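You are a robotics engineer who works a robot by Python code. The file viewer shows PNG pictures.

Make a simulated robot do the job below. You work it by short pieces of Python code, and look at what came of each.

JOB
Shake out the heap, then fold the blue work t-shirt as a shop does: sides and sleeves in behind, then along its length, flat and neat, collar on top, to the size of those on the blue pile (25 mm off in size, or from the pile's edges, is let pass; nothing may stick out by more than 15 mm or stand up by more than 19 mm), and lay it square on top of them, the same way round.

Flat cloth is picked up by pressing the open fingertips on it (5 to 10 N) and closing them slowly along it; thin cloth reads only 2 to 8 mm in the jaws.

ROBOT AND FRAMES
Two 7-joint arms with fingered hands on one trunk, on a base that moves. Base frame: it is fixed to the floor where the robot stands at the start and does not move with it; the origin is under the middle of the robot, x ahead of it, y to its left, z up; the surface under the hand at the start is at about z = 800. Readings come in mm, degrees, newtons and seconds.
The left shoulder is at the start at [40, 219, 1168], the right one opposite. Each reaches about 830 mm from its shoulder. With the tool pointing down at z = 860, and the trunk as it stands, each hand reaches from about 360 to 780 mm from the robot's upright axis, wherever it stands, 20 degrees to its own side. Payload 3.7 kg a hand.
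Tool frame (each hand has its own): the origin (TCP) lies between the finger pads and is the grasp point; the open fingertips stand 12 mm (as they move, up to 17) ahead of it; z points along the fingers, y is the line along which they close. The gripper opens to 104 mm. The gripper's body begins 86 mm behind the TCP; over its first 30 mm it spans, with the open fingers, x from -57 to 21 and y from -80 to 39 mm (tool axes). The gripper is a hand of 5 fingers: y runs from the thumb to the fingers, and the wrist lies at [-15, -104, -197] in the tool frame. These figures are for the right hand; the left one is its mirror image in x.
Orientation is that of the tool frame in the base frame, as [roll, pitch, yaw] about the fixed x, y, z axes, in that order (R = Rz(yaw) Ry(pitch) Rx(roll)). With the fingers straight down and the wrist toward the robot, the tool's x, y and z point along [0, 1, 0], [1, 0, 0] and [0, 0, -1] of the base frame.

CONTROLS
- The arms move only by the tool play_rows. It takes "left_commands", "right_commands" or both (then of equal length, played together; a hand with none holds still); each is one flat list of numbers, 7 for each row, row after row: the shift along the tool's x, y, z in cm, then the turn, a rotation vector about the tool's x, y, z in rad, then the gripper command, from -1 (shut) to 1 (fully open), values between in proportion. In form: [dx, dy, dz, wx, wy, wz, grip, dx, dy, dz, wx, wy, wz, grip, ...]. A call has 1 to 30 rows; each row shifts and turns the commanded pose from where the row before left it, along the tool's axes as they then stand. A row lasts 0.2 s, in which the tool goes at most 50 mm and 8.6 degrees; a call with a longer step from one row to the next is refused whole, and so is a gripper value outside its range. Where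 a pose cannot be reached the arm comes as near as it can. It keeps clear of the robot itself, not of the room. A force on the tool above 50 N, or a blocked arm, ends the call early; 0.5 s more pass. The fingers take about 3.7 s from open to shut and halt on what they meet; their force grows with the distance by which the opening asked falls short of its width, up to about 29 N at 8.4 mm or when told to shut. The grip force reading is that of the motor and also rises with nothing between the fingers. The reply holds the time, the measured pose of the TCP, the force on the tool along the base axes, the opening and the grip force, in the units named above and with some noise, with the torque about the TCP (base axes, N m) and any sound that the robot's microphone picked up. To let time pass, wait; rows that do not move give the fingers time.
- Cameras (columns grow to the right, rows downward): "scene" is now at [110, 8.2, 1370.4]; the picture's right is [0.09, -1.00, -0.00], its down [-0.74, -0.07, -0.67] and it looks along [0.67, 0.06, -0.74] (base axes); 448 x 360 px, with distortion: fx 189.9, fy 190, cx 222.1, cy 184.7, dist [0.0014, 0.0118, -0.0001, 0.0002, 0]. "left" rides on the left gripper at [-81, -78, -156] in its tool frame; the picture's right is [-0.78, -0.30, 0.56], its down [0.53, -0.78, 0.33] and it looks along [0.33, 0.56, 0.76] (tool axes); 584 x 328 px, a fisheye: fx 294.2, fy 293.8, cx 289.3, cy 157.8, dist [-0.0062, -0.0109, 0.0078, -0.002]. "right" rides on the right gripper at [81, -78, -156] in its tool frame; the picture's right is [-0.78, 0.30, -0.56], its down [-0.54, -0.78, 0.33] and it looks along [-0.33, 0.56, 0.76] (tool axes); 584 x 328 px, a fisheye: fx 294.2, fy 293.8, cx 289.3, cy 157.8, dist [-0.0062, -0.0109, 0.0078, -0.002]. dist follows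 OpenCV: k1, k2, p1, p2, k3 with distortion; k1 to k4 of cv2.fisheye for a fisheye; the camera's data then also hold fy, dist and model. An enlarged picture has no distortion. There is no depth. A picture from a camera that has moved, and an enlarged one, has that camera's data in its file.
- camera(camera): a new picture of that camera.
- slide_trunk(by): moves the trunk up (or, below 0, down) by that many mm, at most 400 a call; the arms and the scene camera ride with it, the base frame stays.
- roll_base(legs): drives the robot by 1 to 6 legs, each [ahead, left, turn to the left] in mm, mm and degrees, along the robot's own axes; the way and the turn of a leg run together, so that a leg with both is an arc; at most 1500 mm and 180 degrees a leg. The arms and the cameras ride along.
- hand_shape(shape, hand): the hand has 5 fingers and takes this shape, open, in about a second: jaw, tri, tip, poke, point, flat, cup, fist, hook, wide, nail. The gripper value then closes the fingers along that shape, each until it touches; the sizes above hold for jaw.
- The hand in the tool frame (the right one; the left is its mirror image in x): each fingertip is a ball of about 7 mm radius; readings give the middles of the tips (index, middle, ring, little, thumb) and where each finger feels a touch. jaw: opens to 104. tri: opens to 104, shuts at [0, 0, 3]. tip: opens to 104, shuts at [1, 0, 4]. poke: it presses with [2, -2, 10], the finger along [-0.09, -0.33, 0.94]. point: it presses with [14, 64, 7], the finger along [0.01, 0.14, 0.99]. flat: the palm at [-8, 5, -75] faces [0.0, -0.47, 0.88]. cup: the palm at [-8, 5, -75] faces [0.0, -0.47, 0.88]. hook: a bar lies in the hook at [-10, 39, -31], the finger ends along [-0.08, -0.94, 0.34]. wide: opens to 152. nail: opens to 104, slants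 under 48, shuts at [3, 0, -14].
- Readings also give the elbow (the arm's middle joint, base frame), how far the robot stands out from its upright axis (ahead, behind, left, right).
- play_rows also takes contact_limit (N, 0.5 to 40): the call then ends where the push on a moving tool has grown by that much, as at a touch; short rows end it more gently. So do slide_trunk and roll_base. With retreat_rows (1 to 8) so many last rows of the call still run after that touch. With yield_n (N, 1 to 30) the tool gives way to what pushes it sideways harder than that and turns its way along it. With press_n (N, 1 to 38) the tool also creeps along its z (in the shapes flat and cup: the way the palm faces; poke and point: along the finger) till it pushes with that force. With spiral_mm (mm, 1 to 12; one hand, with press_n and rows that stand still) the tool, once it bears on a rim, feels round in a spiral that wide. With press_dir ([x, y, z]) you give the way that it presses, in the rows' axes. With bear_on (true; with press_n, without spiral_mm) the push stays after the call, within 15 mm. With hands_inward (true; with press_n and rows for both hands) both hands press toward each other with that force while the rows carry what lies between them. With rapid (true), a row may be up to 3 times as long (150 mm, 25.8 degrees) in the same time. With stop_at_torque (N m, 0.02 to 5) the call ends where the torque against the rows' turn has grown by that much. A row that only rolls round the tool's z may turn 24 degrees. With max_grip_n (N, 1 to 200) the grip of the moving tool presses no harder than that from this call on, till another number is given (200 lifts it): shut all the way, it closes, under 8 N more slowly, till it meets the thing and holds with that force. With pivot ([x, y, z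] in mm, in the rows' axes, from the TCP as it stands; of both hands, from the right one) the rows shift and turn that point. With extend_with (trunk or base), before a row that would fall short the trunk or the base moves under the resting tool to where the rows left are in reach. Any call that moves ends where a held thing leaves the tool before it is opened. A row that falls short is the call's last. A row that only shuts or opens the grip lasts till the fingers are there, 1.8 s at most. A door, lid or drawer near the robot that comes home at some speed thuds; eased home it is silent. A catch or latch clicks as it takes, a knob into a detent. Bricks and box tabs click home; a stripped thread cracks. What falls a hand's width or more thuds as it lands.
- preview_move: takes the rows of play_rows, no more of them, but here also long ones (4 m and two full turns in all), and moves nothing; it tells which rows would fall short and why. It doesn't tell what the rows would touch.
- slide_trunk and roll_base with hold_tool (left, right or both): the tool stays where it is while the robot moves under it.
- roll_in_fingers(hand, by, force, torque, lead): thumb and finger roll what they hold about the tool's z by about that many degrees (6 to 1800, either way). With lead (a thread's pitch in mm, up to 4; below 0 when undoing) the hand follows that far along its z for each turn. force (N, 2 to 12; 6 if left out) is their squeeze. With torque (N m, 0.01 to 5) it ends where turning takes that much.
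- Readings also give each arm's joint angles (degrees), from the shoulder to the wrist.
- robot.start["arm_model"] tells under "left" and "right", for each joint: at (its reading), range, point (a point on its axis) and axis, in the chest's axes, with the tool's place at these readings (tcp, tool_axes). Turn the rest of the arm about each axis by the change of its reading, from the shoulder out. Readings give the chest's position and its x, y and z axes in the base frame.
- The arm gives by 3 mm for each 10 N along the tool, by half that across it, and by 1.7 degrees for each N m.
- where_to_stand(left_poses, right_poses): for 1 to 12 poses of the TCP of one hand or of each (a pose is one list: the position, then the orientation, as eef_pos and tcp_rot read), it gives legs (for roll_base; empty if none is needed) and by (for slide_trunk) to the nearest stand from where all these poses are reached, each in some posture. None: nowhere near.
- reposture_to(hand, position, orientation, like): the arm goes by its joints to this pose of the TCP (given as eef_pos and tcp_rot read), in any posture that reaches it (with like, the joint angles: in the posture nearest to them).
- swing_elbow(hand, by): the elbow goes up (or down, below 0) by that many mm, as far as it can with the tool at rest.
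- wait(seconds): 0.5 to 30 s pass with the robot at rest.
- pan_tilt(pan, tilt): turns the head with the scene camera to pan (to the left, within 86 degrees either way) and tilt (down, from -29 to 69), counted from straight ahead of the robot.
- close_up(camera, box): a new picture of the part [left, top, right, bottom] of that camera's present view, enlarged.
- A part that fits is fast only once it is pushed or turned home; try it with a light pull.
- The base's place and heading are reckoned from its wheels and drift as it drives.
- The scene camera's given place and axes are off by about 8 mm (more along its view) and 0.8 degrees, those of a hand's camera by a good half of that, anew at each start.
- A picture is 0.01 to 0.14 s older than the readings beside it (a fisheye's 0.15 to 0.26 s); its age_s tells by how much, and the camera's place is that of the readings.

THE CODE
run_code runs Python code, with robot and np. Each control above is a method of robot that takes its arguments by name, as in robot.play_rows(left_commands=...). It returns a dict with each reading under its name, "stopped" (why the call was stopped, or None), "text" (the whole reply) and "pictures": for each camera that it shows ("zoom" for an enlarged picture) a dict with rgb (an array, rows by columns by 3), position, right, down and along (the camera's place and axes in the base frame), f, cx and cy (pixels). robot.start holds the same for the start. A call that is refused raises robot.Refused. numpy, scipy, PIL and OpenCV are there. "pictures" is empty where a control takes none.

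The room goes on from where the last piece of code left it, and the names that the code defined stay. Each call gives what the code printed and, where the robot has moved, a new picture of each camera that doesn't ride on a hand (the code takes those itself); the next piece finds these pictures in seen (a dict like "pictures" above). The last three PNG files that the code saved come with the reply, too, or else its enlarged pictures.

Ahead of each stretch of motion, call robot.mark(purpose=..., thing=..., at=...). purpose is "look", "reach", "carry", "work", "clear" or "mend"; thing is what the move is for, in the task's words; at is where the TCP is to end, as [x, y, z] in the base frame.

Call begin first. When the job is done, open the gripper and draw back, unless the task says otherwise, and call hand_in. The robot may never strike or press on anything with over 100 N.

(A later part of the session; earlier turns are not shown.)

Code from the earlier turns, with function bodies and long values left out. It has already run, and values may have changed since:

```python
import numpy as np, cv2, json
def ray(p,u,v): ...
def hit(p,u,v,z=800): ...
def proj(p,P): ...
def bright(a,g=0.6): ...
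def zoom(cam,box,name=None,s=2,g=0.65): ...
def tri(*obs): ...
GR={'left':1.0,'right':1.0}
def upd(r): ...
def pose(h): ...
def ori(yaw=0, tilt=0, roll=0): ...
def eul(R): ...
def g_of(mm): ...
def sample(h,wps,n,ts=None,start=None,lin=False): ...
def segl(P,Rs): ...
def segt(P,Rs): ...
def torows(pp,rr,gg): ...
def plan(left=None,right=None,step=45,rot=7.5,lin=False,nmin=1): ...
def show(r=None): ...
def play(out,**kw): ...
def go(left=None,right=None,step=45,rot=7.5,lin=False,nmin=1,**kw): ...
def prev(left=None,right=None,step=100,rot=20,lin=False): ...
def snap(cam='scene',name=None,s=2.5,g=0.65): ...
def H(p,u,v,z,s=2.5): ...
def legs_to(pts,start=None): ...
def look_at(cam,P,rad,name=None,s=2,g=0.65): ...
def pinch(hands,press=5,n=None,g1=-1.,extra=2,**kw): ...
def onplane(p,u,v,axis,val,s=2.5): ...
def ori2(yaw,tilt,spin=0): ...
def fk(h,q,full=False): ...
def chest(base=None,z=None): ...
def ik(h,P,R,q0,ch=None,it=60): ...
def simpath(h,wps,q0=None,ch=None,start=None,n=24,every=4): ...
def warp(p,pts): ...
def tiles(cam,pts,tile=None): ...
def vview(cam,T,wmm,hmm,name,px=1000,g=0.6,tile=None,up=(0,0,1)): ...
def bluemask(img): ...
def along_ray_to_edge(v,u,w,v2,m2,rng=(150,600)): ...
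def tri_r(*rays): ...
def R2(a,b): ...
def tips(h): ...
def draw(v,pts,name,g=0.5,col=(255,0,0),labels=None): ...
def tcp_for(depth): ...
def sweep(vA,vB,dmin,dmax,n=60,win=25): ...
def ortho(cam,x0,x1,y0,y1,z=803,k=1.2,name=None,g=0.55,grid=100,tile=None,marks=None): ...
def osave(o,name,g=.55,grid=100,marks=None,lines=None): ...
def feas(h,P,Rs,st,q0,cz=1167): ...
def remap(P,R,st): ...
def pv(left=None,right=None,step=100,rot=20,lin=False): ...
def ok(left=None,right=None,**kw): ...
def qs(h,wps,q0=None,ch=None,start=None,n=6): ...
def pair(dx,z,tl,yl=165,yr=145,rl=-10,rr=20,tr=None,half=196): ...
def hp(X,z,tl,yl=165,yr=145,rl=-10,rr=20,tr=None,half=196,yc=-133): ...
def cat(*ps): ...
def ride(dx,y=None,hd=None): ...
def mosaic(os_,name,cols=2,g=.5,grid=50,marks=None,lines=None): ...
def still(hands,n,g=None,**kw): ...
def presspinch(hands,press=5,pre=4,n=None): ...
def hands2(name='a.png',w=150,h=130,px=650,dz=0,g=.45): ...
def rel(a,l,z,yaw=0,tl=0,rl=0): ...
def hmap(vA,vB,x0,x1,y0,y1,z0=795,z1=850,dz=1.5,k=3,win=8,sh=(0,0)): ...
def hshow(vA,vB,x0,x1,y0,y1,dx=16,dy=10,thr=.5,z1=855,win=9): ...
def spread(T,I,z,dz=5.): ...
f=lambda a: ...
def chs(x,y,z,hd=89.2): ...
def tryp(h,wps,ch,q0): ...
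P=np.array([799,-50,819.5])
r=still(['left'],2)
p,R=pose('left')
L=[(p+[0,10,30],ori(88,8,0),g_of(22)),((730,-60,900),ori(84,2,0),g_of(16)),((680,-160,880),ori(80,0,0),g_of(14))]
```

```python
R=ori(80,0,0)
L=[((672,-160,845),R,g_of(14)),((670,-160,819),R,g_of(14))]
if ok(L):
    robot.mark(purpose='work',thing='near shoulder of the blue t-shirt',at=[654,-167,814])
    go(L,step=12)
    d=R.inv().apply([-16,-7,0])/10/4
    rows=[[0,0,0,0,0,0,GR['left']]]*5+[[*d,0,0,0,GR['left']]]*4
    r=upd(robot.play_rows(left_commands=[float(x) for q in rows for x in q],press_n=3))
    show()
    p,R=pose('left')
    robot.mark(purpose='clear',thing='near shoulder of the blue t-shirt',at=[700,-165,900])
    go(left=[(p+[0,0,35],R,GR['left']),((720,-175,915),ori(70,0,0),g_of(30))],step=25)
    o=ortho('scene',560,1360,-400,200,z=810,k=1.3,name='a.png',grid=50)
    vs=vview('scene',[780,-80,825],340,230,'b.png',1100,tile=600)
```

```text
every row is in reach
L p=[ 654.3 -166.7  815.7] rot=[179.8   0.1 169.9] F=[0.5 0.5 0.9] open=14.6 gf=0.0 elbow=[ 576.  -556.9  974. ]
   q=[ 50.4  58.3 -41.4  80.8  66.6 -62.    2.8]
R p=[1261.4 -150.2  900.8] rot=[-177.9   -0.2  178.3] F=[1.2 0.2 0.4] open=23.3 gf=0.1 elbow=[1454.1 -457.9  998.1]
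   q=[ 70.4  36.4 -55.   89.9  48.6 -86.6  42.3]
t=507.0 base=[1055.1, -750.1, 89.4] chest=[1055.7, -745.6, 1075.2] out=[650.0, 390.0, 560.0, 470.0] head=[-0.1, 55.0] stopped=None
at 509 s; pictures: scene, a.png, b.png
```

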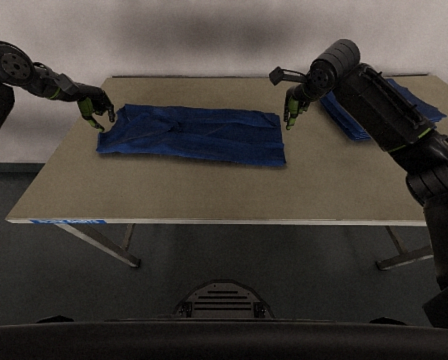

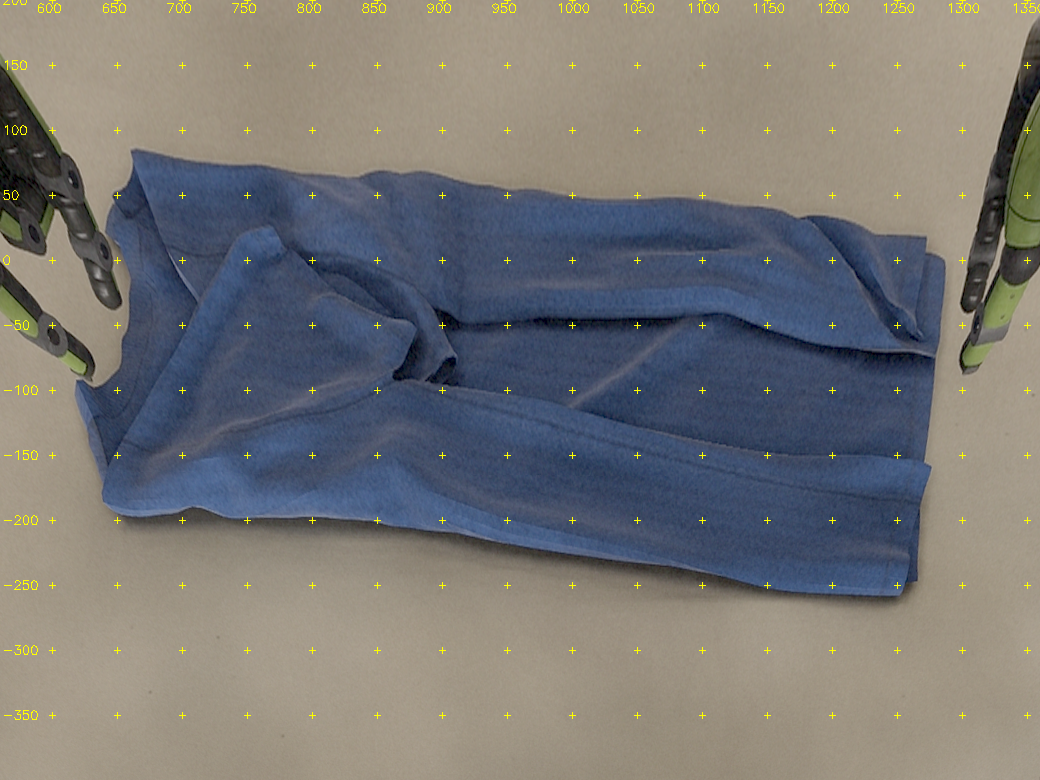

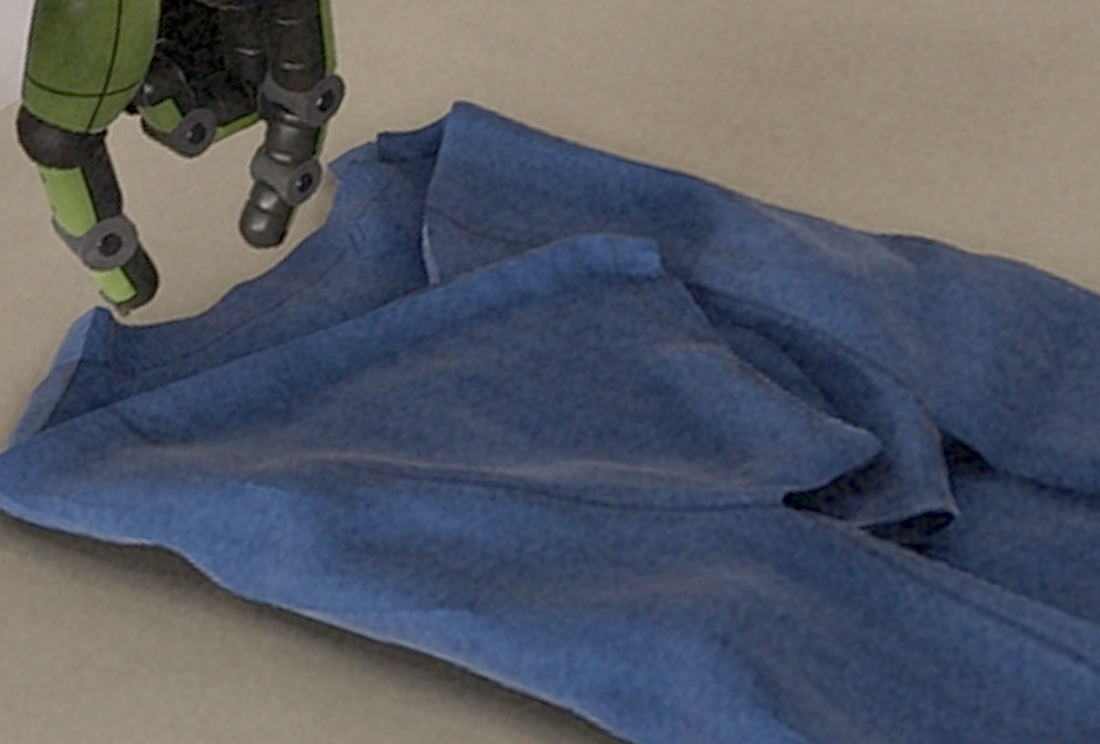

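```python
def oriL(ax,tl=0,lean=0):  # left hand heading along +axis; lean = wrist toward the robot
    return ori(ax,tl,lean)
def oriR(ax,tl=0,lean=0):
    return ori(ax+180,tl,-lean)
q0L=[66,45,-57,80,90,-65,-40];q0R=[66,45,-57,100,90,-65,-30]
def both(name,ch,pl,Rl,pr,Rr):
    print(name,'| L',tryp('left',[(pl,Rl)],ch,q0L)[0],'| R',tryp('right',[(pr,Rr)],ch,q0R)[0])
for lean in(15,28):
  for bz in(1076,1230):
    print('lean',lean,'chest',bz)
    both('hem ',chs(1230,-610,bz),(1266,-18,815),oriL(-5,0,lean),(1246,-226,818),oriR(-5,0,lean))
    both('mid ',chs(960,-610,bz),(980,10,960),oriL(-5,0,lean),(960,-198,960),oriR(-5,0,lean))
    both('end ',chs(700,-610,bz),(690,40,840),oriL(-5,25,lean),(670,-168,840),oriR(-5,-25,lean))
    both('hang',chs(1560,-580,bz,95),(1500,112,1200),oriL(11,0,lean),(1542,-94,1200),oriR(11,0,lean))
    both('lay ',chs(1750,-580,bz,95),(1790,170,880),oriL(11,-20,lean),(1832,-36,880),oriR(11,20,lean))
```

```text
lean 15 chest 1076
hem  | L [71, 11, -66, 60, 86, -64, -61] e0/0 elb[972, -270, 982] | R [61, 36, -71, 123, 61, -65, -9] e0/0 elb[1625, -343, 952]
mid  | L [86, 8, -61, 48, 92, -77, -62] e0/0 elb[721, -253, 1068] | R [80, 29, -63, 115, 80, -76, -8] e0/0 elb[1324, -296, 1036]
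end  | L [76, 2, -48, 12, 111, -78, -107] e3/0 elb[488, -259, 1015] | R [78, 11, -80, 96, 65, -86, -4] e0/0 elb[963, -267, 1016]
hang | L [115, -7, -58, 7, 93, -83, -68] e57/8 elb[1372, -281, 1221] | R [108, 16, -53, 65, 104, -98, -39] e0/0 elb[1820, -230, 1186]
lay  | L [87, -22, -73, 6, 77, -61, -61] e95/7 elb[1641, -266, 1069] | R [61, 40, -49, 78, 113, -73, -78] e0/0 elb[2135, -280, 964]
lean 15 chest 1230
hem  | L [59, 3, -66, 39, 87, -53, -81] e0/0 elb[1015, -292, 1076] | R [43, 34, -76, 109, 47, -49, -20] e0/0 elb[1615, -389, 1034]
mid  | L [72, 8, -64, 48, 89, -65, -70] e0/0 elb[718, -266, 1141] | R [61, 32, -72, 115, 62, -63, -13] e0/0 elb[1336, -331, 1102]
end  | L [61, 2, -47, 14, 111, -69, -119] e41/2 elb[488, -284, 1092] | R [62, 10, -86, 87, 49, -73, -8] e0/0 elb[957, -298, 1082]
hang | L [103, -9, -58, 4, 92, -78, -75] e26/2 elb[1381, -259, 1314] | R [89, 26, -57, 89, 97, -84, -36] e0/0 elb[1872, -222, 1236]
lay  | L [72, -22, -79, 5, 77, -49, -63] e126/4 elb[1642, -278, 1146] | R [49, 34, -52, 65, 112, -67, -98] e0/0 elb[2110, -298, 1061]
lean 28 chest 1076
hem  | L [67, 18, -68, 75, 75, -54, -55] e0/0 elb[937, -282, 965] | R [57, 37, -73, 130, 43, -66, -6] e0/0 elb[1627, -353, 937]
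mid  | L [82, 15, -62, 67, 84, -67, -57] e0/0 elb[678, -261, 1044] | R [79, 31, -65, 124, 66, -75, -5] e0/0 elb[1330, -300, 1034]
end  | L [66, 12, -48, 40, 109, -67, -106] e0/0 elb[432, -278, 963] | R [77, 11, -83, 105, 50, -88, 2] e0/0 elb[964, -269, 1008]
hang | L [114, -6, -57, 12, 87, -78, -71] e37/3 elb[1366, -278, 1216] | R [106, 21, -52, 80, 98, -90, -39] e0/0 elb[1849, -230, 1171]
lay  | L [85, -18, -78, 12, 70, -55, -54] e84/4 elb[1622, -259, 1058] | R [55, 44, -47, 87, 111, -64, -86] e0/0 elb[2156, -303, 952]
lean 28 chest 1230
hem  | L [54, 11, -70, 57, 77, -40, -73] e0/0 elb[971, -309, 1054] | R [36, 35, -75, 114, 25, -48, -15] e0/0 elb[1618, -415, 1015]
mid  | L [67, 16, -66, 66, 79, -54, -64] e0/0 elb[676, -280, 1119] | R [57, 33, -73, 123, 43, -63, -9] e0/0 elb[1340, -343, 1087]
end  | L [60, 2, -43, 12, 111, -66, -134] e22/1 elb[490, -287, 1088] | R [58, 11, -89, 95, 30, -76, 0] e0/0 elb[962, -309, 1064]
hang | L [97, 0, -59, 29, 85, -70, -67] e0/0 elb[1328, -249, 1283] | R [87, 30, -56, 101, 89, -77, -35] e0/0 elb[1896, -230, 1226]
lay  | L [70, -18, -89, 12, 72, -41, -52] e111/2 elb[1622, -276, 1131] | R [42, 38, -49, 74, 112, -58, -107] e0/0 elb[2131, -324, 1048]
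at 509 s; pictures: none, as the robot has not moved
```

```python
for lean in(22,30):
    print('lean',lean);ch=chs(965,-605,1076,80)
    both('hem ',ch,(1266,-18,815),oriL(0,0,lean),(1246,-226,818),oriR(-8,0,lean))
    both('q1  ',ch,(1150,-6,930),oriL(0,0,lean),(1130,-214,930),oriR(-8,0,lean))
    both('mid ',ch,(980,10,970),oriL(0,8,lean),(960,-198,970),oriR(-8,-8,lean))
    both('end ',ch,(690,40,840),oriL(0,22,lean),(670,-168,840),oriR(-8,-22,lean))
    both('pin ',ch,(675,42,822),oriL(0,0,lean),(655,-166,822),oriR(-8,0,lean))
    for bz in(1076,1140):
        both('up  %d'%bz,chs(965,-605,bz,80),(960,15,1140),oriL(0,0,lean),(940,-193,1140),oriR(-8,0,lean))
        both('hang%d'%bz,chs(1700,-595,bz,80),(1500,112,1195),oriL(16,0,lean),(1542,-94,1195),oriR(8,0,lean))
        both('lay %d'%bz,chs(1740,-595,bz,80),(1790,170,880),oriL(16,-15,lean),(1832,-36,880),oriR(8,15,lean))
```

```text
lean 22
hem  | L [82, -23, -90, 18, 97, -42, -52] e2/1 elb[945, -279, 1036] | R [49, 69, -56, 118, 93, -54, -60] e0/0 elb[1491, -552, 999]
q1   | L [83, 4, -67, 60, 74, -63, -36] e0/0 elb[805, -218, 1046] | R [70, 50, -57, 124, 85, -69, -30] e0/0 elb[1451, -442, 1012]
mid  | L [78, 31, -56, 78, 89, -67, -49] e0/0 elb[656, -233, 1030] | R [87, 14, -69, 110, 73, -82, -4] e0/0 elb[1298, -309, 1067]
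end  | L [62, 47, -41, 38, 118, -86, -111] e0/0 elb[572, -289, 984] | R [80, -23, -86, 60, 55, -74, 10] e144/19 elb[1096, -306, 1028]
pin  | L [61, 54, -50, 60, 103, -71, -93] e0/0 elb[543, -310, 992] | R [69, -23, -82, 62, 47, -55, -3] e84/8 elb[1094, -320, 979]
up  1076 | L [102, 22, -56, 57, 90, -88, -49] e0/0 elb[707, -226, 1151] | R [104, 9, -57, 93, 90, -85, -11] e0/0 elb[1273, -313, 1163]
hang1076 | L [117, 20, -57, 12, 82, -91, -74] e16/1 elb[1444, -244, 1225] | R [127, -23, -90, 23, 138, -76, -61] e3/1 elb[1821, -349, 1248]
lay 1076 | L [89, -10, -71, 2, 75, -58, -58] e41/2 elb[1657, -229, 1077] | R [68, 19, -55, 65, 105, -72, -85] e0/0 elb[2097, -328, 976]
up  1140 | L [94, 26, -57, 67, 89, -82, -46] e0/0 elb[683, -223, 1171] | R [96, 12, -60, 102, 84, -81, -8] e0/0 elb[1287, -308, 1184]
hang1140 | L [107, 27, -57, 27, 85, -88, -69] e0/0 elb[1409, -229, 1238] | R [107, -20, -57, 42, 93, -79, -49] e0/0 elb[1849, -304, 1240]
lay 1140 | L [83, -10, -73, 2, 77, -52, -59] e47/2 elb[1657, -231, 1108] | R [63, 18, -56, 61, 104, -69, -92] e0/0 elb[2090, -336, 1012]
lean 30
hem  | L [75, -18, -73, 34, 61, -43, -39] e0/0 elb[918, -268, 1005] | R [45, 72, -56, 123, 87, -44, -61] e0/0 elb[1495, -573, 1007]
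q1   | L [81, 7, -69, 68, 65, -60, -31] e0/0 elb[790, -217, 1038] | R [68, 52, -58, 129, 77, -65, -28] e0/0 elb[1459, -456, 1010]
mid  | L [76, 34, -57, 85, 83, -62, -48] e0/0 elb[640, -240, 1022] | R [86, 14, -70, 116, 64, -82, -1] e0/0 elb[1300, -310, 1065]
end  | L [55, 51, -38, 48, 121, -79, -116] e0/0 elb[553, -311, 970] | R [77, -23, -87, 64, 48, -79, 13] e152/19 elb[1095, -309, 1017]
pin  | L [55, 59, -48, 69, 104, -62, -95] e0/0 elb[523, -333, 986] | R [68, -23, -85, 64, 38, -59, 0] e97/9 elb[1093, -323, 971]
up  1076 | L [100, 26, -56, 68, 86, -82, -47] e0/0 elb[685, -227, 1137] | R [104, 10, -58, 99, 84, -83, -9] e0/0 elb[1279, -315, 1163]
hang1076 | L [113, 25, -56, 26, 82, -87, -71] e0/0 elb[1417, -239, 1204] | R [115, -20, -55, 39, 92, -79, -51] e0/0 elb[1846, -319, 1210]
lay 1076 | L [88, -11, -75, 4, 73, -52, -56] e21/1 elb[1661, -231, 1074] | R [65, 22, -54, 72, 103, -66, -88] e0/0 elb[2113, -342, 962]
up  1140 | L [92, 30, -57, 77, 84, -77, -45] e0/0 elb[664, -227, 1160] | R [96, 13, -61, 108, 77, -80, -6] e0/0 elb[1292, -310, 1184]
hang1140 | L [101, 35, -55, 47, 83, -83, -62] e0/0 elb[1370, -234, 1206] | R [104, -15, -59, 56, 87, -74, -44] e0/0 elb[1876, -295, 1227]
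lay 1140 | L [82, -11, -78, 3, 75, -46, -56] e26/1 elb[1660, -233, 1103] | R [60, 21, -55, 69, 103, -63, -95] e0/0 elb[2106, -352, 998]
at 509 s; pictures: none, as the robot has not moved
```

```python
def seq(items):
    ql,qr=np.array(q0L,float),np.array(q0R,float)
    for name,ch,pl,Rl,pr,Rr in items:
        ql,el,erl,ell=ik('left',pl,Rl,ql,ch,it=150);qr,er,err,elr=ik('right',pr,Rr,qr,ch,it=150)
        print(f'{name:6s} L {ql.round().astype(int).tolist()} e{el:.0f} elb{ell.round().astype(int).tolist()} | R {qr.round().astype(int).tolist()} e{er:.0f} elb{elr.round().astype(int).tolist()}')
for hd,ln in[(86,26)]:
    c1=chs(1130,-605,1076,hd);c2=chs(750,-605,1076,hd)
    seq([('hem',c1,(1266,-18,815),oriL(3,0,ln),(1246,-226,818),oriR(-12,0,ln)),
     ('q1',c1,(1150,-6,1005),oriL(3,0,ln),(1130,-214,1005),oriR(-12,0,ln)),
     ('q2',c2,(770,30,1005),oriL(3,0,ln),(750,-178,1005),oriR(-12,0,ln)),
     ('end',c2,(690,40,840),oriL(3,20,ln),(670,-168,840),oriR(-12,-15,ln)),
     ('pin',c2,(675,42,822),oriL(8,0,33),(655,-166,822),oriR(-14,0,33)),
     ('up',chs(850,-605,1140,hd),(900,20,1140),oriL(8,0,33),(880,-188,1140),oriR(-14,0,33)),
     ('hang',chs(1570,-598,1140,80),(1500,112,1195),oriL(25,0,33),(1542,-94,1195),oriR(3,0,33)),
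     ('mid',chs(1790,-598,1140,80),(1720,156,1100),oriL(25,0,33),(1762,-50,1100),oriR(3,0,33)),
     ('lay',chs(1790,-598,1140,80),(1790,170,880),oriL(25,-10,35),(1832,-36,880),oriR(3,15,33)),
     ('lay',chs(1790,-598,1076,80),(1790,170,880),oriL(25,-10,35),(1832,-36,880),oriR(3,15,33))])
ortho('scene',380,2200,-700,0,z=20,k=.6,name='a.png',grid=100);
```

```text
hem    L [70, 7, -73, 68, 62, -52, -33] e0 elb[918, -252, 976] | R [53, 52, -67, 134, 51, -60, -12] e0 elb[1602, -428, 959]
q1     L [86, 21, -62, 78, 80, -71, -39] e0 elb[837, -245, 1066] | R [82, 22, -58, 123, 68, -87, 4] e0 elb[1474, -292, 1049]
q2     L [87, 17, -61, 66, 81, -70, -47] e0 elb[480, -240, 1073] | R [82, 22, -59, 116, 68, -84, -3] e0 elb[1093, -292, 1046]
end    L [60, 29, -49, 63, 102, -58, -86] e0 elb[413, -289, 947] | R [74, 3, -81, 100, 47, -83, 6] e0 elb[990, -278, 992]
pin    L [65, 33, -64, 79, 69, -49, -50] e0 elb[395, -289, 968] | R [67, 9, -84, 108, 31, -69, 9] e0 elb[1024, -294, 958]
up     L [93, 13, -60, 69, 72, -73, -36] e0 elb[602, -238, 1171] | R [93, 25, -56, 119, 73, -87, -1] e0 elb[1213, -300, 1167]
hang   L [101, 23, -59, 54, 69, -77, -38] e0 elb[1304, -218, 1207] | R [98, 6, -55, 79, 85, -79, -39] e0 elb[1860, -294, 1195]
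mid    L [92, 22, -60, 49, 67, -66, -43] e0 elb[1532, -210, 1162] | R [87, 6, -60, 78, 79, -70, -46] e0 elb[2083, -290, 1138]
lay    L [78, 3, -70, 27, 53, -46, -36] e0 elb[1636, -216, 1082] | R [57, 18, -57, 75, 92, -53, -85] e0 elb[2139, -353, 986]
lay    L [83, 5, -69, 32, 55, -54, -35] e0 elb[1625, -211, 1047] | R [64, 19, -56, 78, 93, -57, -77] e0 elb[2146, -340, 951]
at 509 s; pictures: a.png
```

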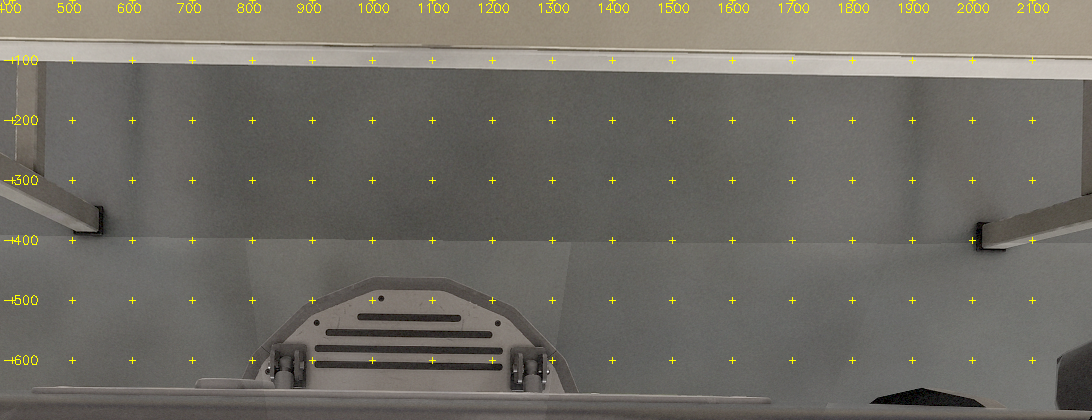

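```python
robot.mark(purpose='reach',thing='hem of the blue t-shirt',at=[1268,-22,865])
r=upd(robot.roll_base(legs=legs_to([(1130,-607,86)])));print(r['stopped'])
L=[((1050,-20,930),ori(35,0,12),g_of(38)),((1266,-22,865),oriL(3,0,26),g_of(38))]
Rr=[((1330,-150,905),ori(128,0,-12),g_of(38)),((1250,-224,868),oriR(-12,0,26),g_of(38))]
print(qs('left',L),qs('right',Rr))
if ok(L,Rr):
    go(L,Rr,step=35,rot=8)
show()
o=ortho('scene',1100,1400,-320,100,z=810,k=2.2,name='a.png',grid=50)
a=ortho('left',1190,1340,-100,60,z=810,k=3.4,tile=600);b=ortho('right',1180,1330,-300,-140,z=810,k=3.4,tile=600)
mosaic([a,b],'b.png',grid=20)
```

```text
None
['[71, 32, -51, 92, 64, -80, -7] e0 elb[780, -273, 996]', '[70, 6, -63, 73, 58, -62, -33] e0 elb[922, -247, 976]'] ['[65, 51, -55, 122, 61, -80, 17] e0 elb[1603, -399, 998]', '[59, 52, -61, 137, 59, -66, -11] e0 elb[1604, -411, 976]']
every row is in reach
L p=[1265.9  -22.1  864.6] rot=[-179.9  -25.9   92.9] F=[-0.4 -0.1  0.1] open=38.2 gf=0.1 elbow=[ 919.9 -247.   974.9]
   q=[ 69.7   6.3 -62.9  74.4  57.8 -62.8 -32.3]
R p=[1250.8 -223.7  867.7] rot=[ 179.9   26.  -102.2] F=[1.3 0.3 0.1] open=37.8 gf=0.2 elbow=[1604.  -411.1  974. ]
   q=[ 58.2  51.7 -60.4 137.2  58.9 -66.8 -10.5]
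t=515.5 base=[1134.5, -602.3, 85.7] chest=[1134.1, -601.0, 1076.1] out=[620.0, 390.0, 310.0, 530.0] head=[-0.1, 55.0] stopped=None
at 516 s; pictures: scene, a.png, b.png
```

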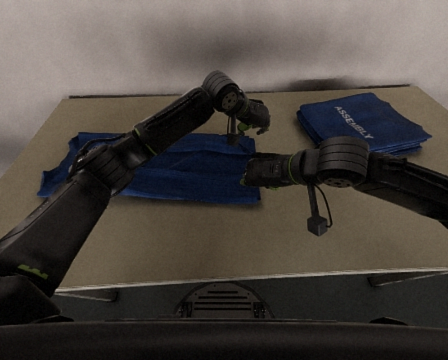

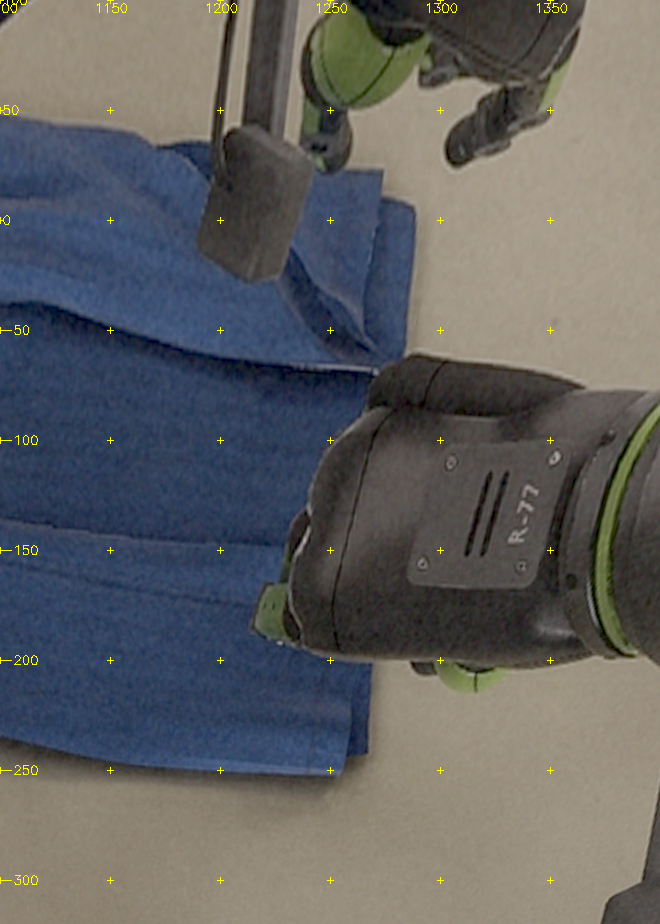

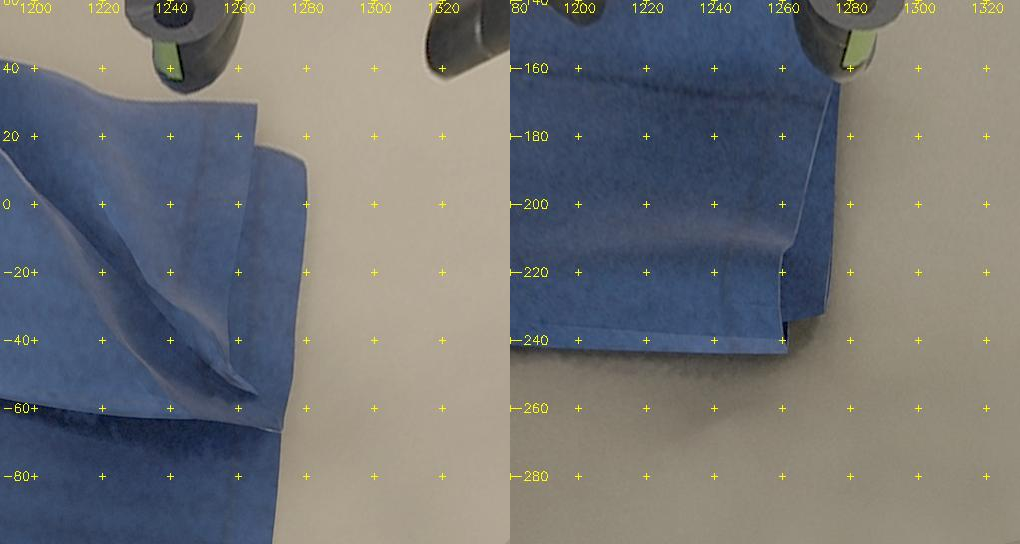

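```python
L=[((1267,-19,838),oriL(1,-4,26),g_of(46)),((1267,-19,814.5),oriL(0,-4,26),g_of(46))]
Rr=[((1251,-217,842),oriR(-10,4,26),g_of(46)),((1251,-217,818),oriR(-10,4,26),g_of(46))]
if ok(L,Rr):
    go(L,Rr,step=10)
    show();print(tips('left')[[0,4]].round(1),tips('right')[[0,4]].round(1))
    hands2('a.png',150,120,700)
```

```text
every row is in reach
L p=[1267.3  -19.   814.5] rot=[-176.1  -26.    90.4] F=[-0.6 -0.1  0.4] open=45.4 gf=0.1 elbow=[ 931.1 -253.1  958.9]
   q=[ 66.9   4.4 -65.6  69.4  56.1 -60.  -35.9]
R p=[1249.9 -216.   818.6] rot=[176.3  26.  -99.8] F=[ 1.2 -0.3  0.7] open=44.0 gf=0.1 elbow=[1611.1 -436.   954.8]
   q=[ 50.   54.3 -62.9 132.6  56.3 -54.3 -19.8]
t=517.9 base=[1134.5, -602.3, 85.7] chest=[1134.2, -601.0, 1076.1] out=[630.0, 390.0, 300.0, 540.0] head=[-0.1, 55.0] stopped=None
[[1297.1  -16.8  809.1]
 [1236.4  -18.4  814.4]] [[1220.4 -210.2  816.7]
 [1279.6 -218.2  815.2]]
at 518 s; pictures: scene, a.png
```

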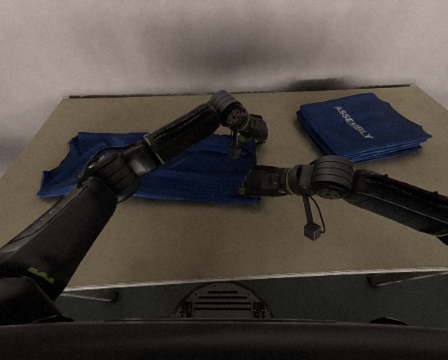

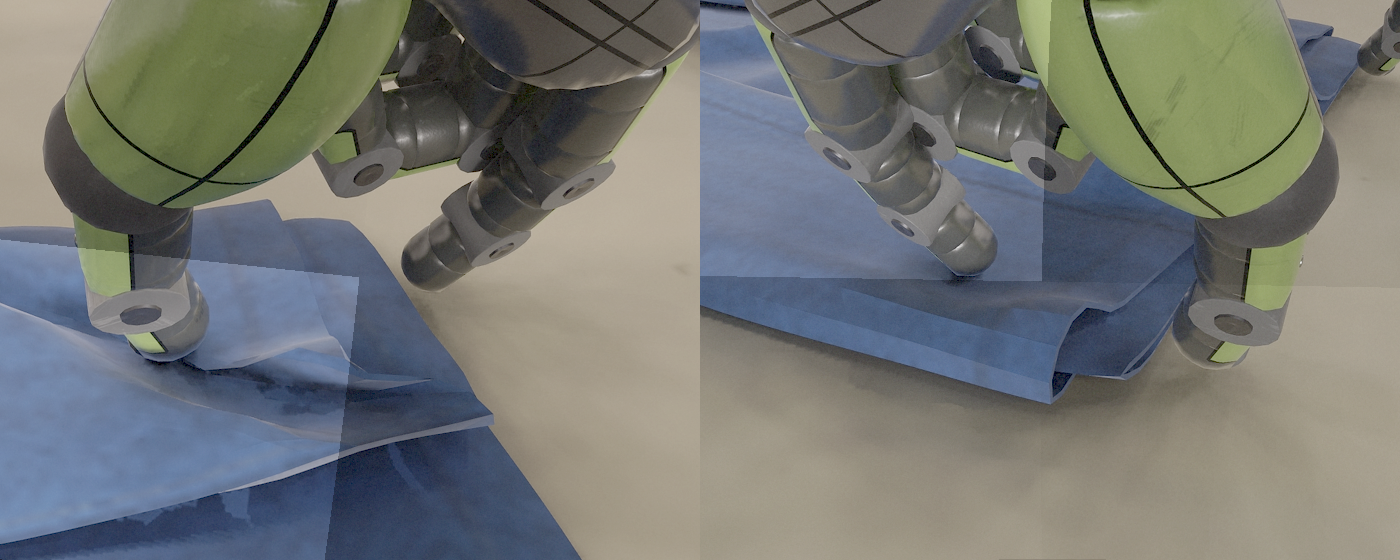

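```python
r=presspinch(['left','right'],5,pre=4,n=10)
r=still(['left','right'],1)
show()
hands2('a.png',150,120,700)
```

```text
L p=[1266.8  -16.1  810.9] rot=[-176.3  -26.1   90.5] F=[-1.5 -1.   7. ] open=7.4 gf=28.9 elbow=[ 933.1 -253.   957.9]
   q=[ 66.6   4.1 -65.5  68.1  56.2 -59.1 -36.9]
R p=[1249.3 -213.4  815.1] rot=[175.9  26.1 -99.9] F=[ 1.3 -0.4  5.4] open=6.7 gf=29.0 elbow=[1611.  -437.   953.1]
   q=[ 49.4  54.2 -63.  131.6  56.2 -53.  -20.7]
t=524.8 base=[1134.5, -602.3, 85.7] chest=[1133.5, -602.3, 1076.0] out=[630.0, 390.0, 300.0, 540.0] head=[-0.1, 55.0] stopped=None
at 525 s; pictures: scene, a.png
```

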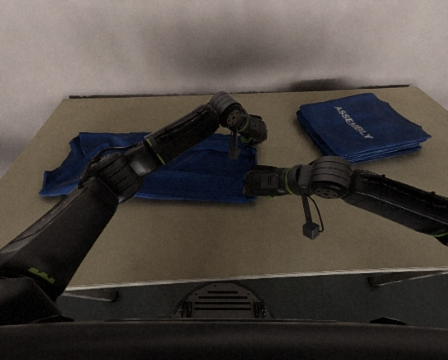

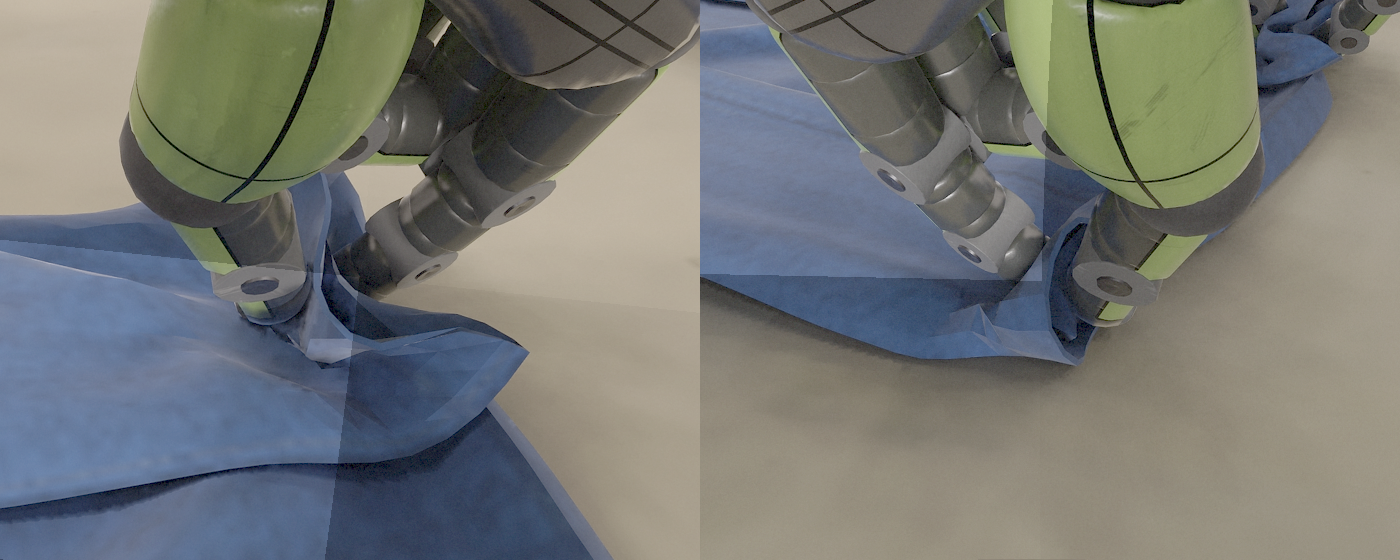

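```python
L=[((1264,-17,835),oriL(0,-2,26),-1),((1245,-15,885),oriL(0,0,26),-1)]
Rr=[((1246,-214,839),oriR(-10,2,26),-1),((1227,-212,888),oriR(-10,0,26),-1)]
if ok(L,Rr):
    robot.mark(purpose='work',thing='hem of the blue t-shirt',at=[1245,-15,885])
    go(L,Rr,step=12)
    show()
    vr=vview('right',[1235,-150,850],330,220,'a.png',1100,tile=600)
    vl=vview('left',[1235,-15,850],220,170,'b.png',900,tile=600)
    o=ortho('scene',560,1360,-400,200,z=810,k=1.3,name='c.png',grid=50)
```

```text
every row is in reach
L p=[1244.7  -14.5  881.9] rot=[-179.4  -26.    89.6] F=[-0.6  0.  -0.2] open=6.6 gf=13.3 elbow=[ 907.  -244.2  982.1]
   q=[ 70.9   8.7 -60.2  74.4  63.  -65.  -39.1]
R p=[1227.7 -211.9  884.4] rot=[-180.    26.  -100.2] F=[ 1.1 -0.3  0.1] open=3.8 gf=13.4 elbow=[1583.1 -382.9  974. ]
   q=[ 61.7  45.7 -60.1 134.   61.1 -70.2 -10.9]
t=526.8 base=[1134.5, -602.3, 85.7] chest=[1133.8, -600.7, 1076.0] out=[630.0, 390.0, 330.0, 510.0] head=[-0.1, 55.0] stopped=None
at 530 s; pictures: scene, a.png, b.png, c.png
```

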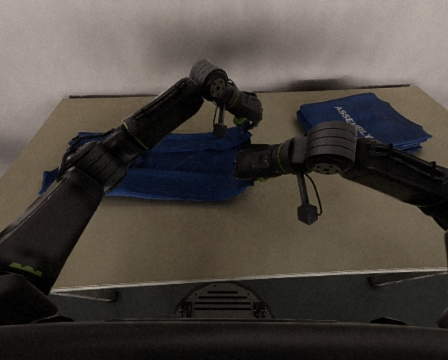

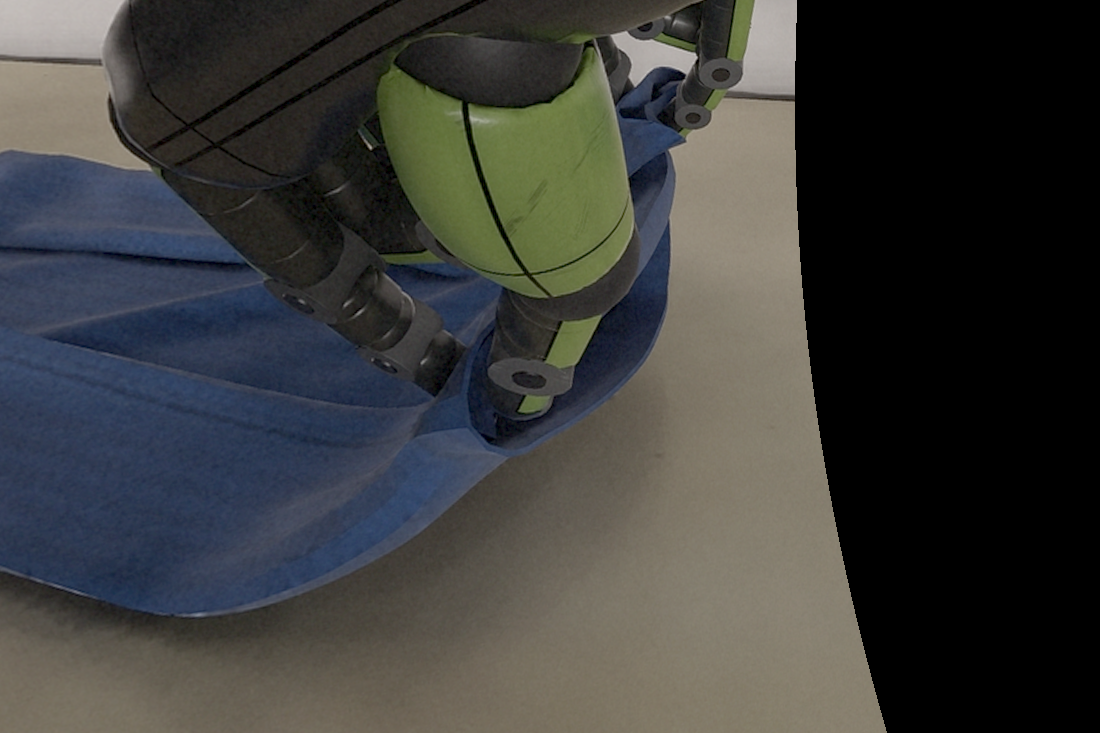

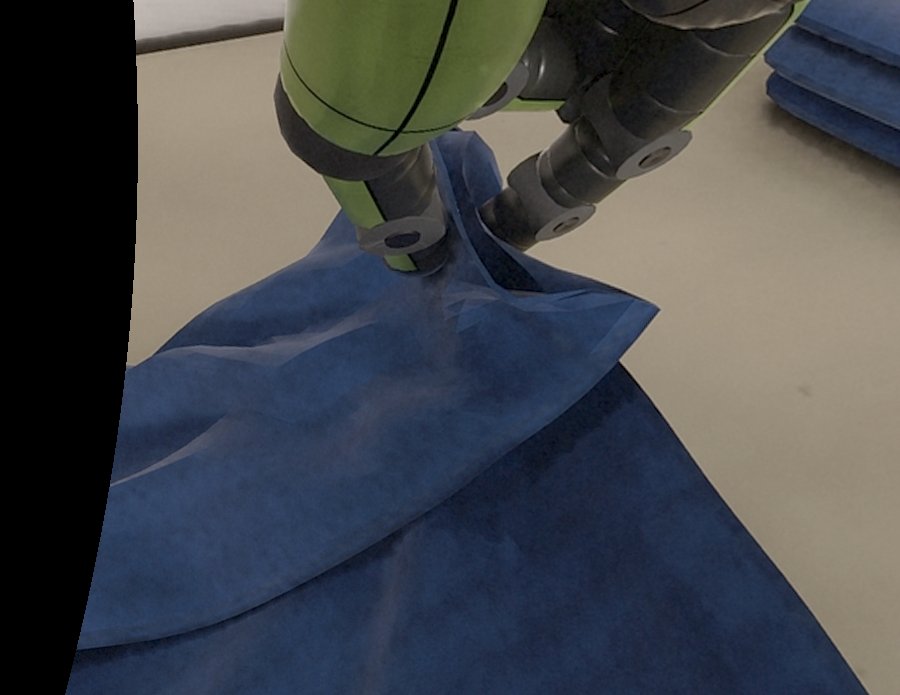

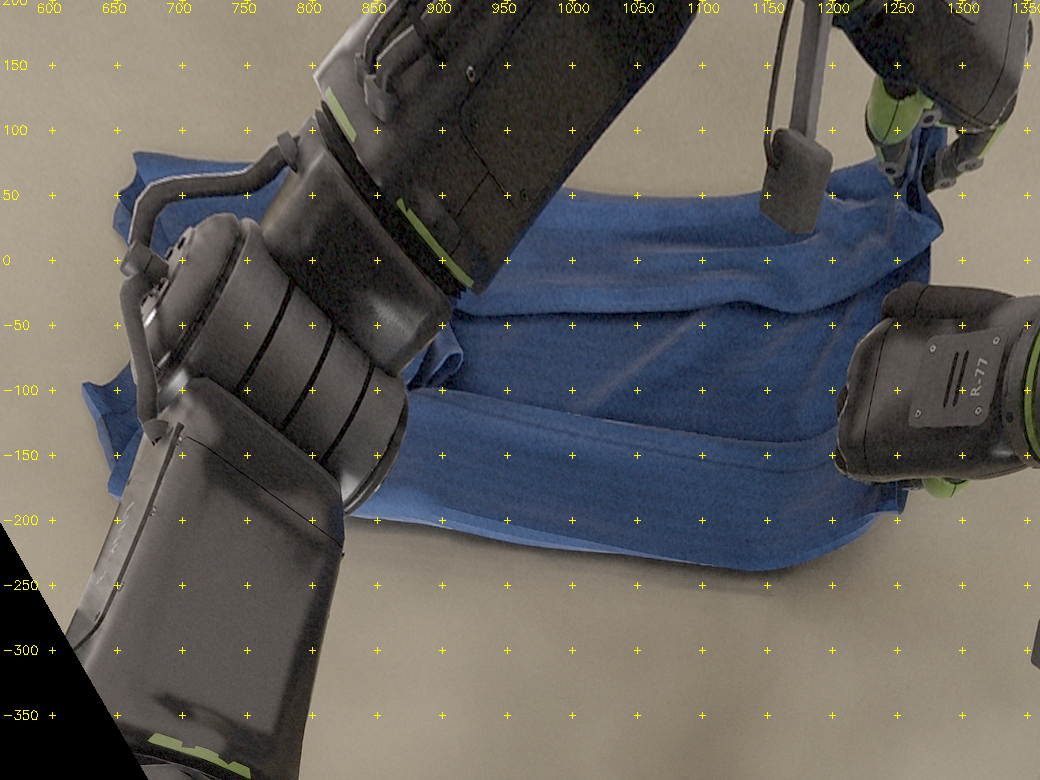

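```python
r=upd(robot.wait(seconds=0.5));print(r['text'][:900])
hands2('a.png',120,100,700)
```

```text
time: 530.2
left_eef_pos: [1244.8, -14.5, 881.6]
left_tcp_rot: [-179.4, -26.0, 89.6]
left_force: [-0.4, 0.2, -0.4]
left_mean force: [-0.46, -0.05, -0.13]
left_moment: [-0.04, -0.05, -0.03]
left_opening: 6.6
left_grasp_force: 13.7
left_shape: tip
left_fingertips: [[-3.1, 8.9, 2.8], [8.2, -1.8, -58.9], [25.4, -4.7, -64.6], [37.5, -5.1, -71.5], [1.6, -8.2, 2.2]]
left_joint angles: [70.9, 8.7, -60.3, 74.4, 63.0, -65.0, -39.1]
left_elbow: [907.0, -244.2, 982.1]
right_eef_pos: [1227.5, -211.9, 884.3]
right_tcp_rot: [-180.0, 26.0, -100.2]
right_force: [1.2, -0.1, 0.2]
right_mean force: [1.17, -0.18, 0.17]
right_moment: [0.02, 0.12, 0.06]
right_opening: 3.8
right_grasp_force: 12.8
right_shape: tip
right_fingertips: [[0.7, 7.5, 2.6], [-8.0, -3.0, -59.0], [-24.4, -3.5, -65.0], [-37.4, -6.5, -69.8], [0.2, -6.6, 2.5]]
right_joint angles: [61.7, 45.7, -60.1, 134.0, 61.0, -70.2, -10.9]
right_elbow: [1
at 530 s; pictures: scene, a.png
```

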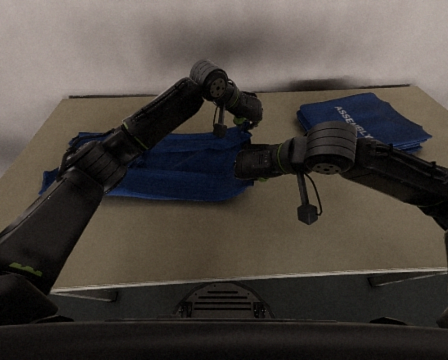

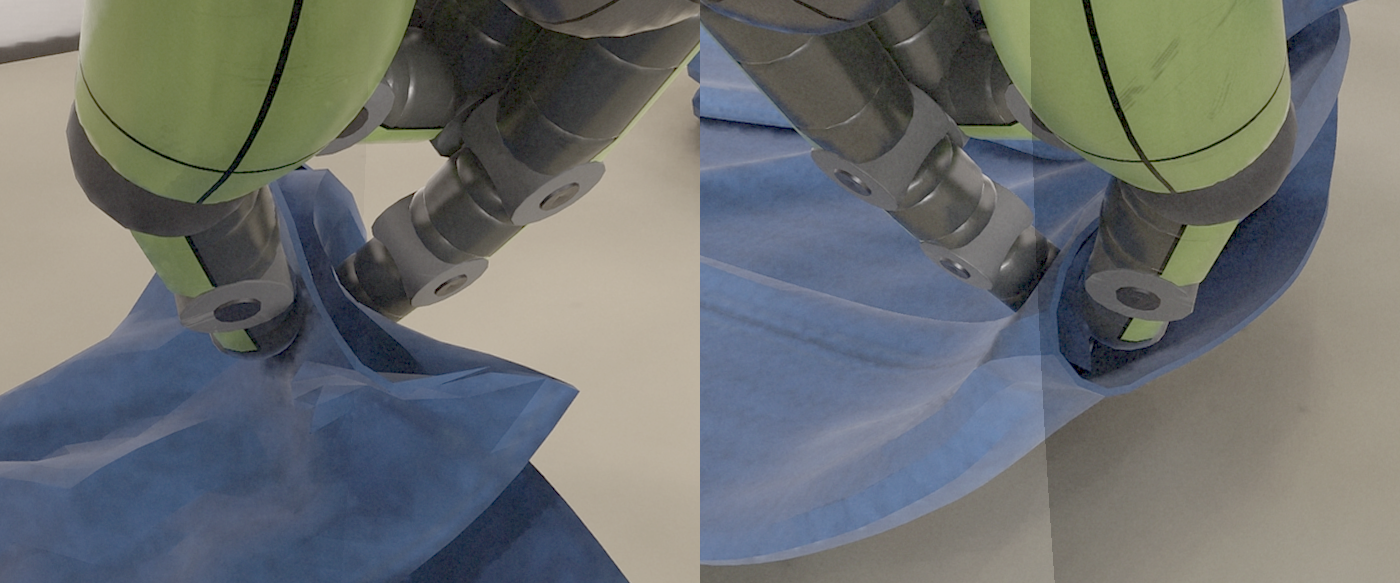

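```python
L=[((1256,-14,850),oriL(0,-8,26),-1),((1260,-14,822),oriL(0,-14,26),-1)]
Rr=[((1240,-215,853),oriR(-10,8,26),-1),((1244,-217,826),oriR(-10,14,26),-1)]
if ok(L,Rr):
    robot.mark(purpose='mend',thing='hem of the blue t-shirt',at=[1260,-14,822])
    go(L,Rr,step=12)
    L=[((1266,-14,826),oriL(0,-12,26),g_of(26)),((1276,-16,838),oriL(0,-9,26),g_of(44)),((1268,-18,862),oriL(0,-6,26),g_of(54))]
    Rr=[((1250,-217,830),oriR(-10,12,26),g_of(26)),((1260,-218,842),oriR(-10,9,26),g_of(44)),((1250,-217,866),oriR(-10,6,26),g_of(54))]
    go(L,Rr,step=8,nmin=11)
    show()
    hands2('a.png',170,130,700,dz=-45)
    a=ortho('left',1190,1340,-100,60,z=810,k=3.4,tile=600);b=ortho('right',1180,1330,-300,-140,z=810,k=3.4,tile=600)
    mosaic([a,b],'b.png',grid=20)
```

```text
every row is in reach
L p=[1268.5  -18.9  861.3] rot=[-173.5  -25.9   90.1] F=[-0.7  0.   0.1] open=52.4 gf=0.0 elbow=[ 941.  -244.1  985.2]
   q=[ 71.7   2.7 -63.7  69.5  56.7 -67.  -34. ]
R p=[1249.5 -217.7  865.2] rot=[174.1  25.8 -99.6] F=[ 1.2 -0.1  0.3] open=52.4 gf=0.0 elbow=[1616. -431.  971.]
   q=[ 54.2  55.2 -57.9 134.4  65.5 -57.  -20.9]
t=535.0 base=[1134.5, -602.3, 85.7] chest=[1134.5, -601.1, 1076.0] out=[630.0, 390.0, 290.0, 540.0] head=[-0.1, 55.0] stopped=None
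at 535 s; pictures: scene, a.png, b.png
```

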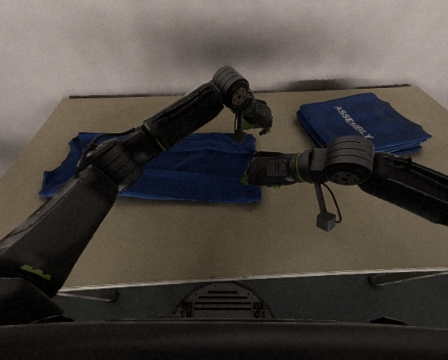

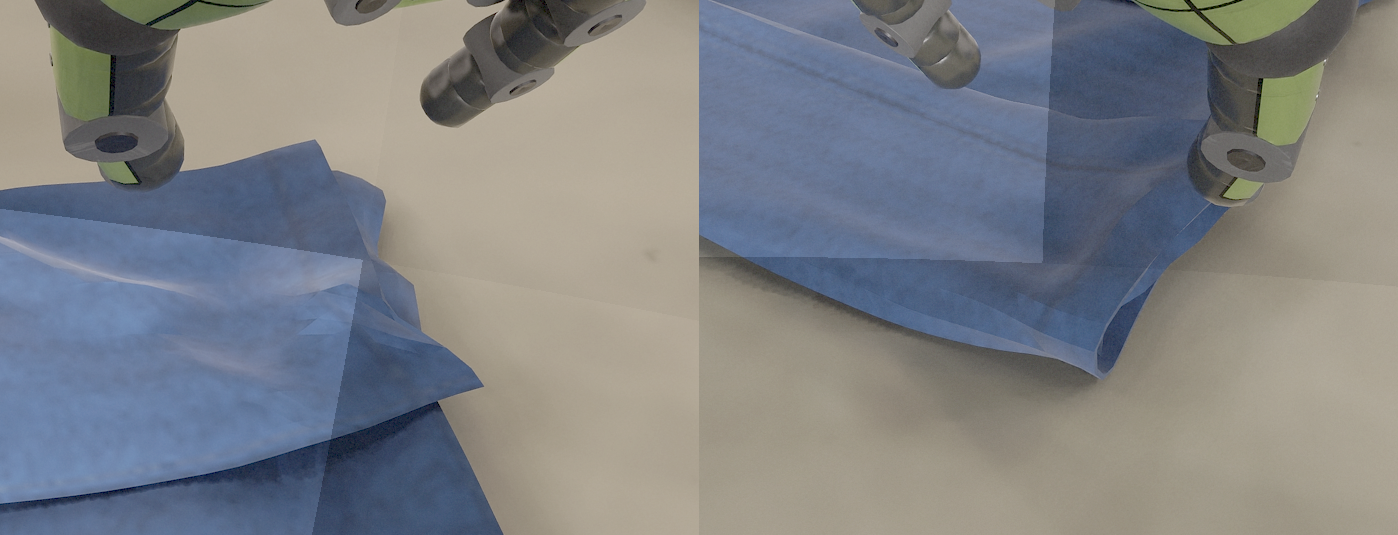

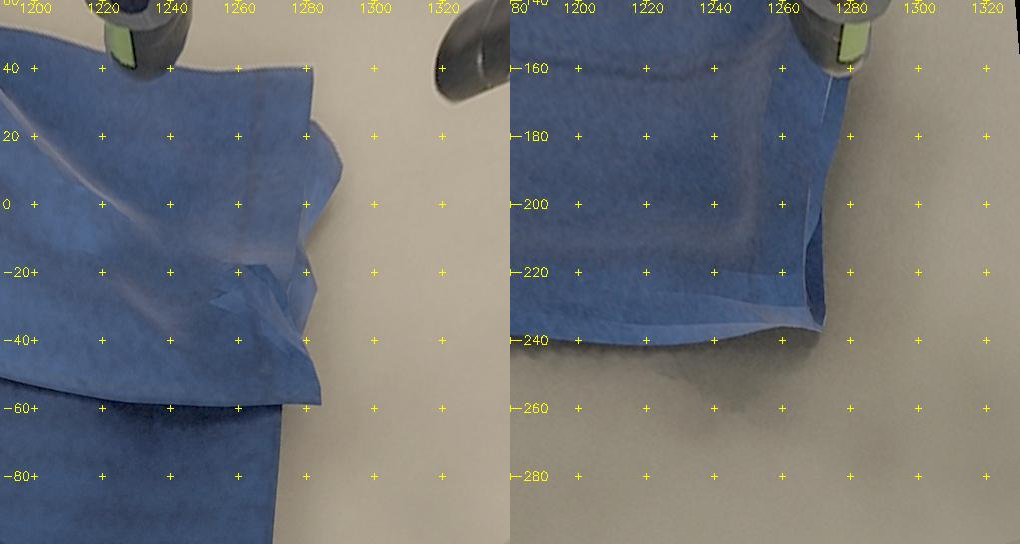

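```python
def scoop(targets,press=6,pre=6,n=13):
    out=plan(targets.get('left'),targets.get('right'),nmin=n)
    a={}
    for h,v in out.items():
        rows=[[0,0,0,0,0,0,GR[h]]]*pre+v[0].tolist()+[[0,0,0,0,0,0,-1]]*2
        a[h+'_commands']=[float(x) for q in rows for x in q]
    r=upd(robot.play_rows(**a,press_n=press))
    for h in out: GR[h]=-1.
    if r['stopped']: print('STOPPED',r['stopped'])
    return r
L=[((1270,-17,835),oriL(-2,-4,26),g_of(54)),((1270,-17,814),oriL(-2,-4,26),g_of(54))]
Rr=[((1247,-216,839),oriR(-8,6,26),g_of(54)),((1247,-216,818),oriR(-8,6,26),g_of(54))]
if ok(L,Rr):
    robot.mark(purpose='reach',thing='hem of the blue t-shirt',at=[1270,-17,814])
    go(L,Rr,step=10)
    print(tips('left')[[0,4]].round(1),tips('right')[[0,4]].round(1))
    hands2('a.png',150,120,700)
```

```text
every row is in reach
[[1304.   -15.9  808.6]
 [1235.1  -15.3  813.9]] [[1213.1 -210.8  817.3]
 [1280.4 -217.9  812.3]]
at 536 s; pictures: scene, a.png
```

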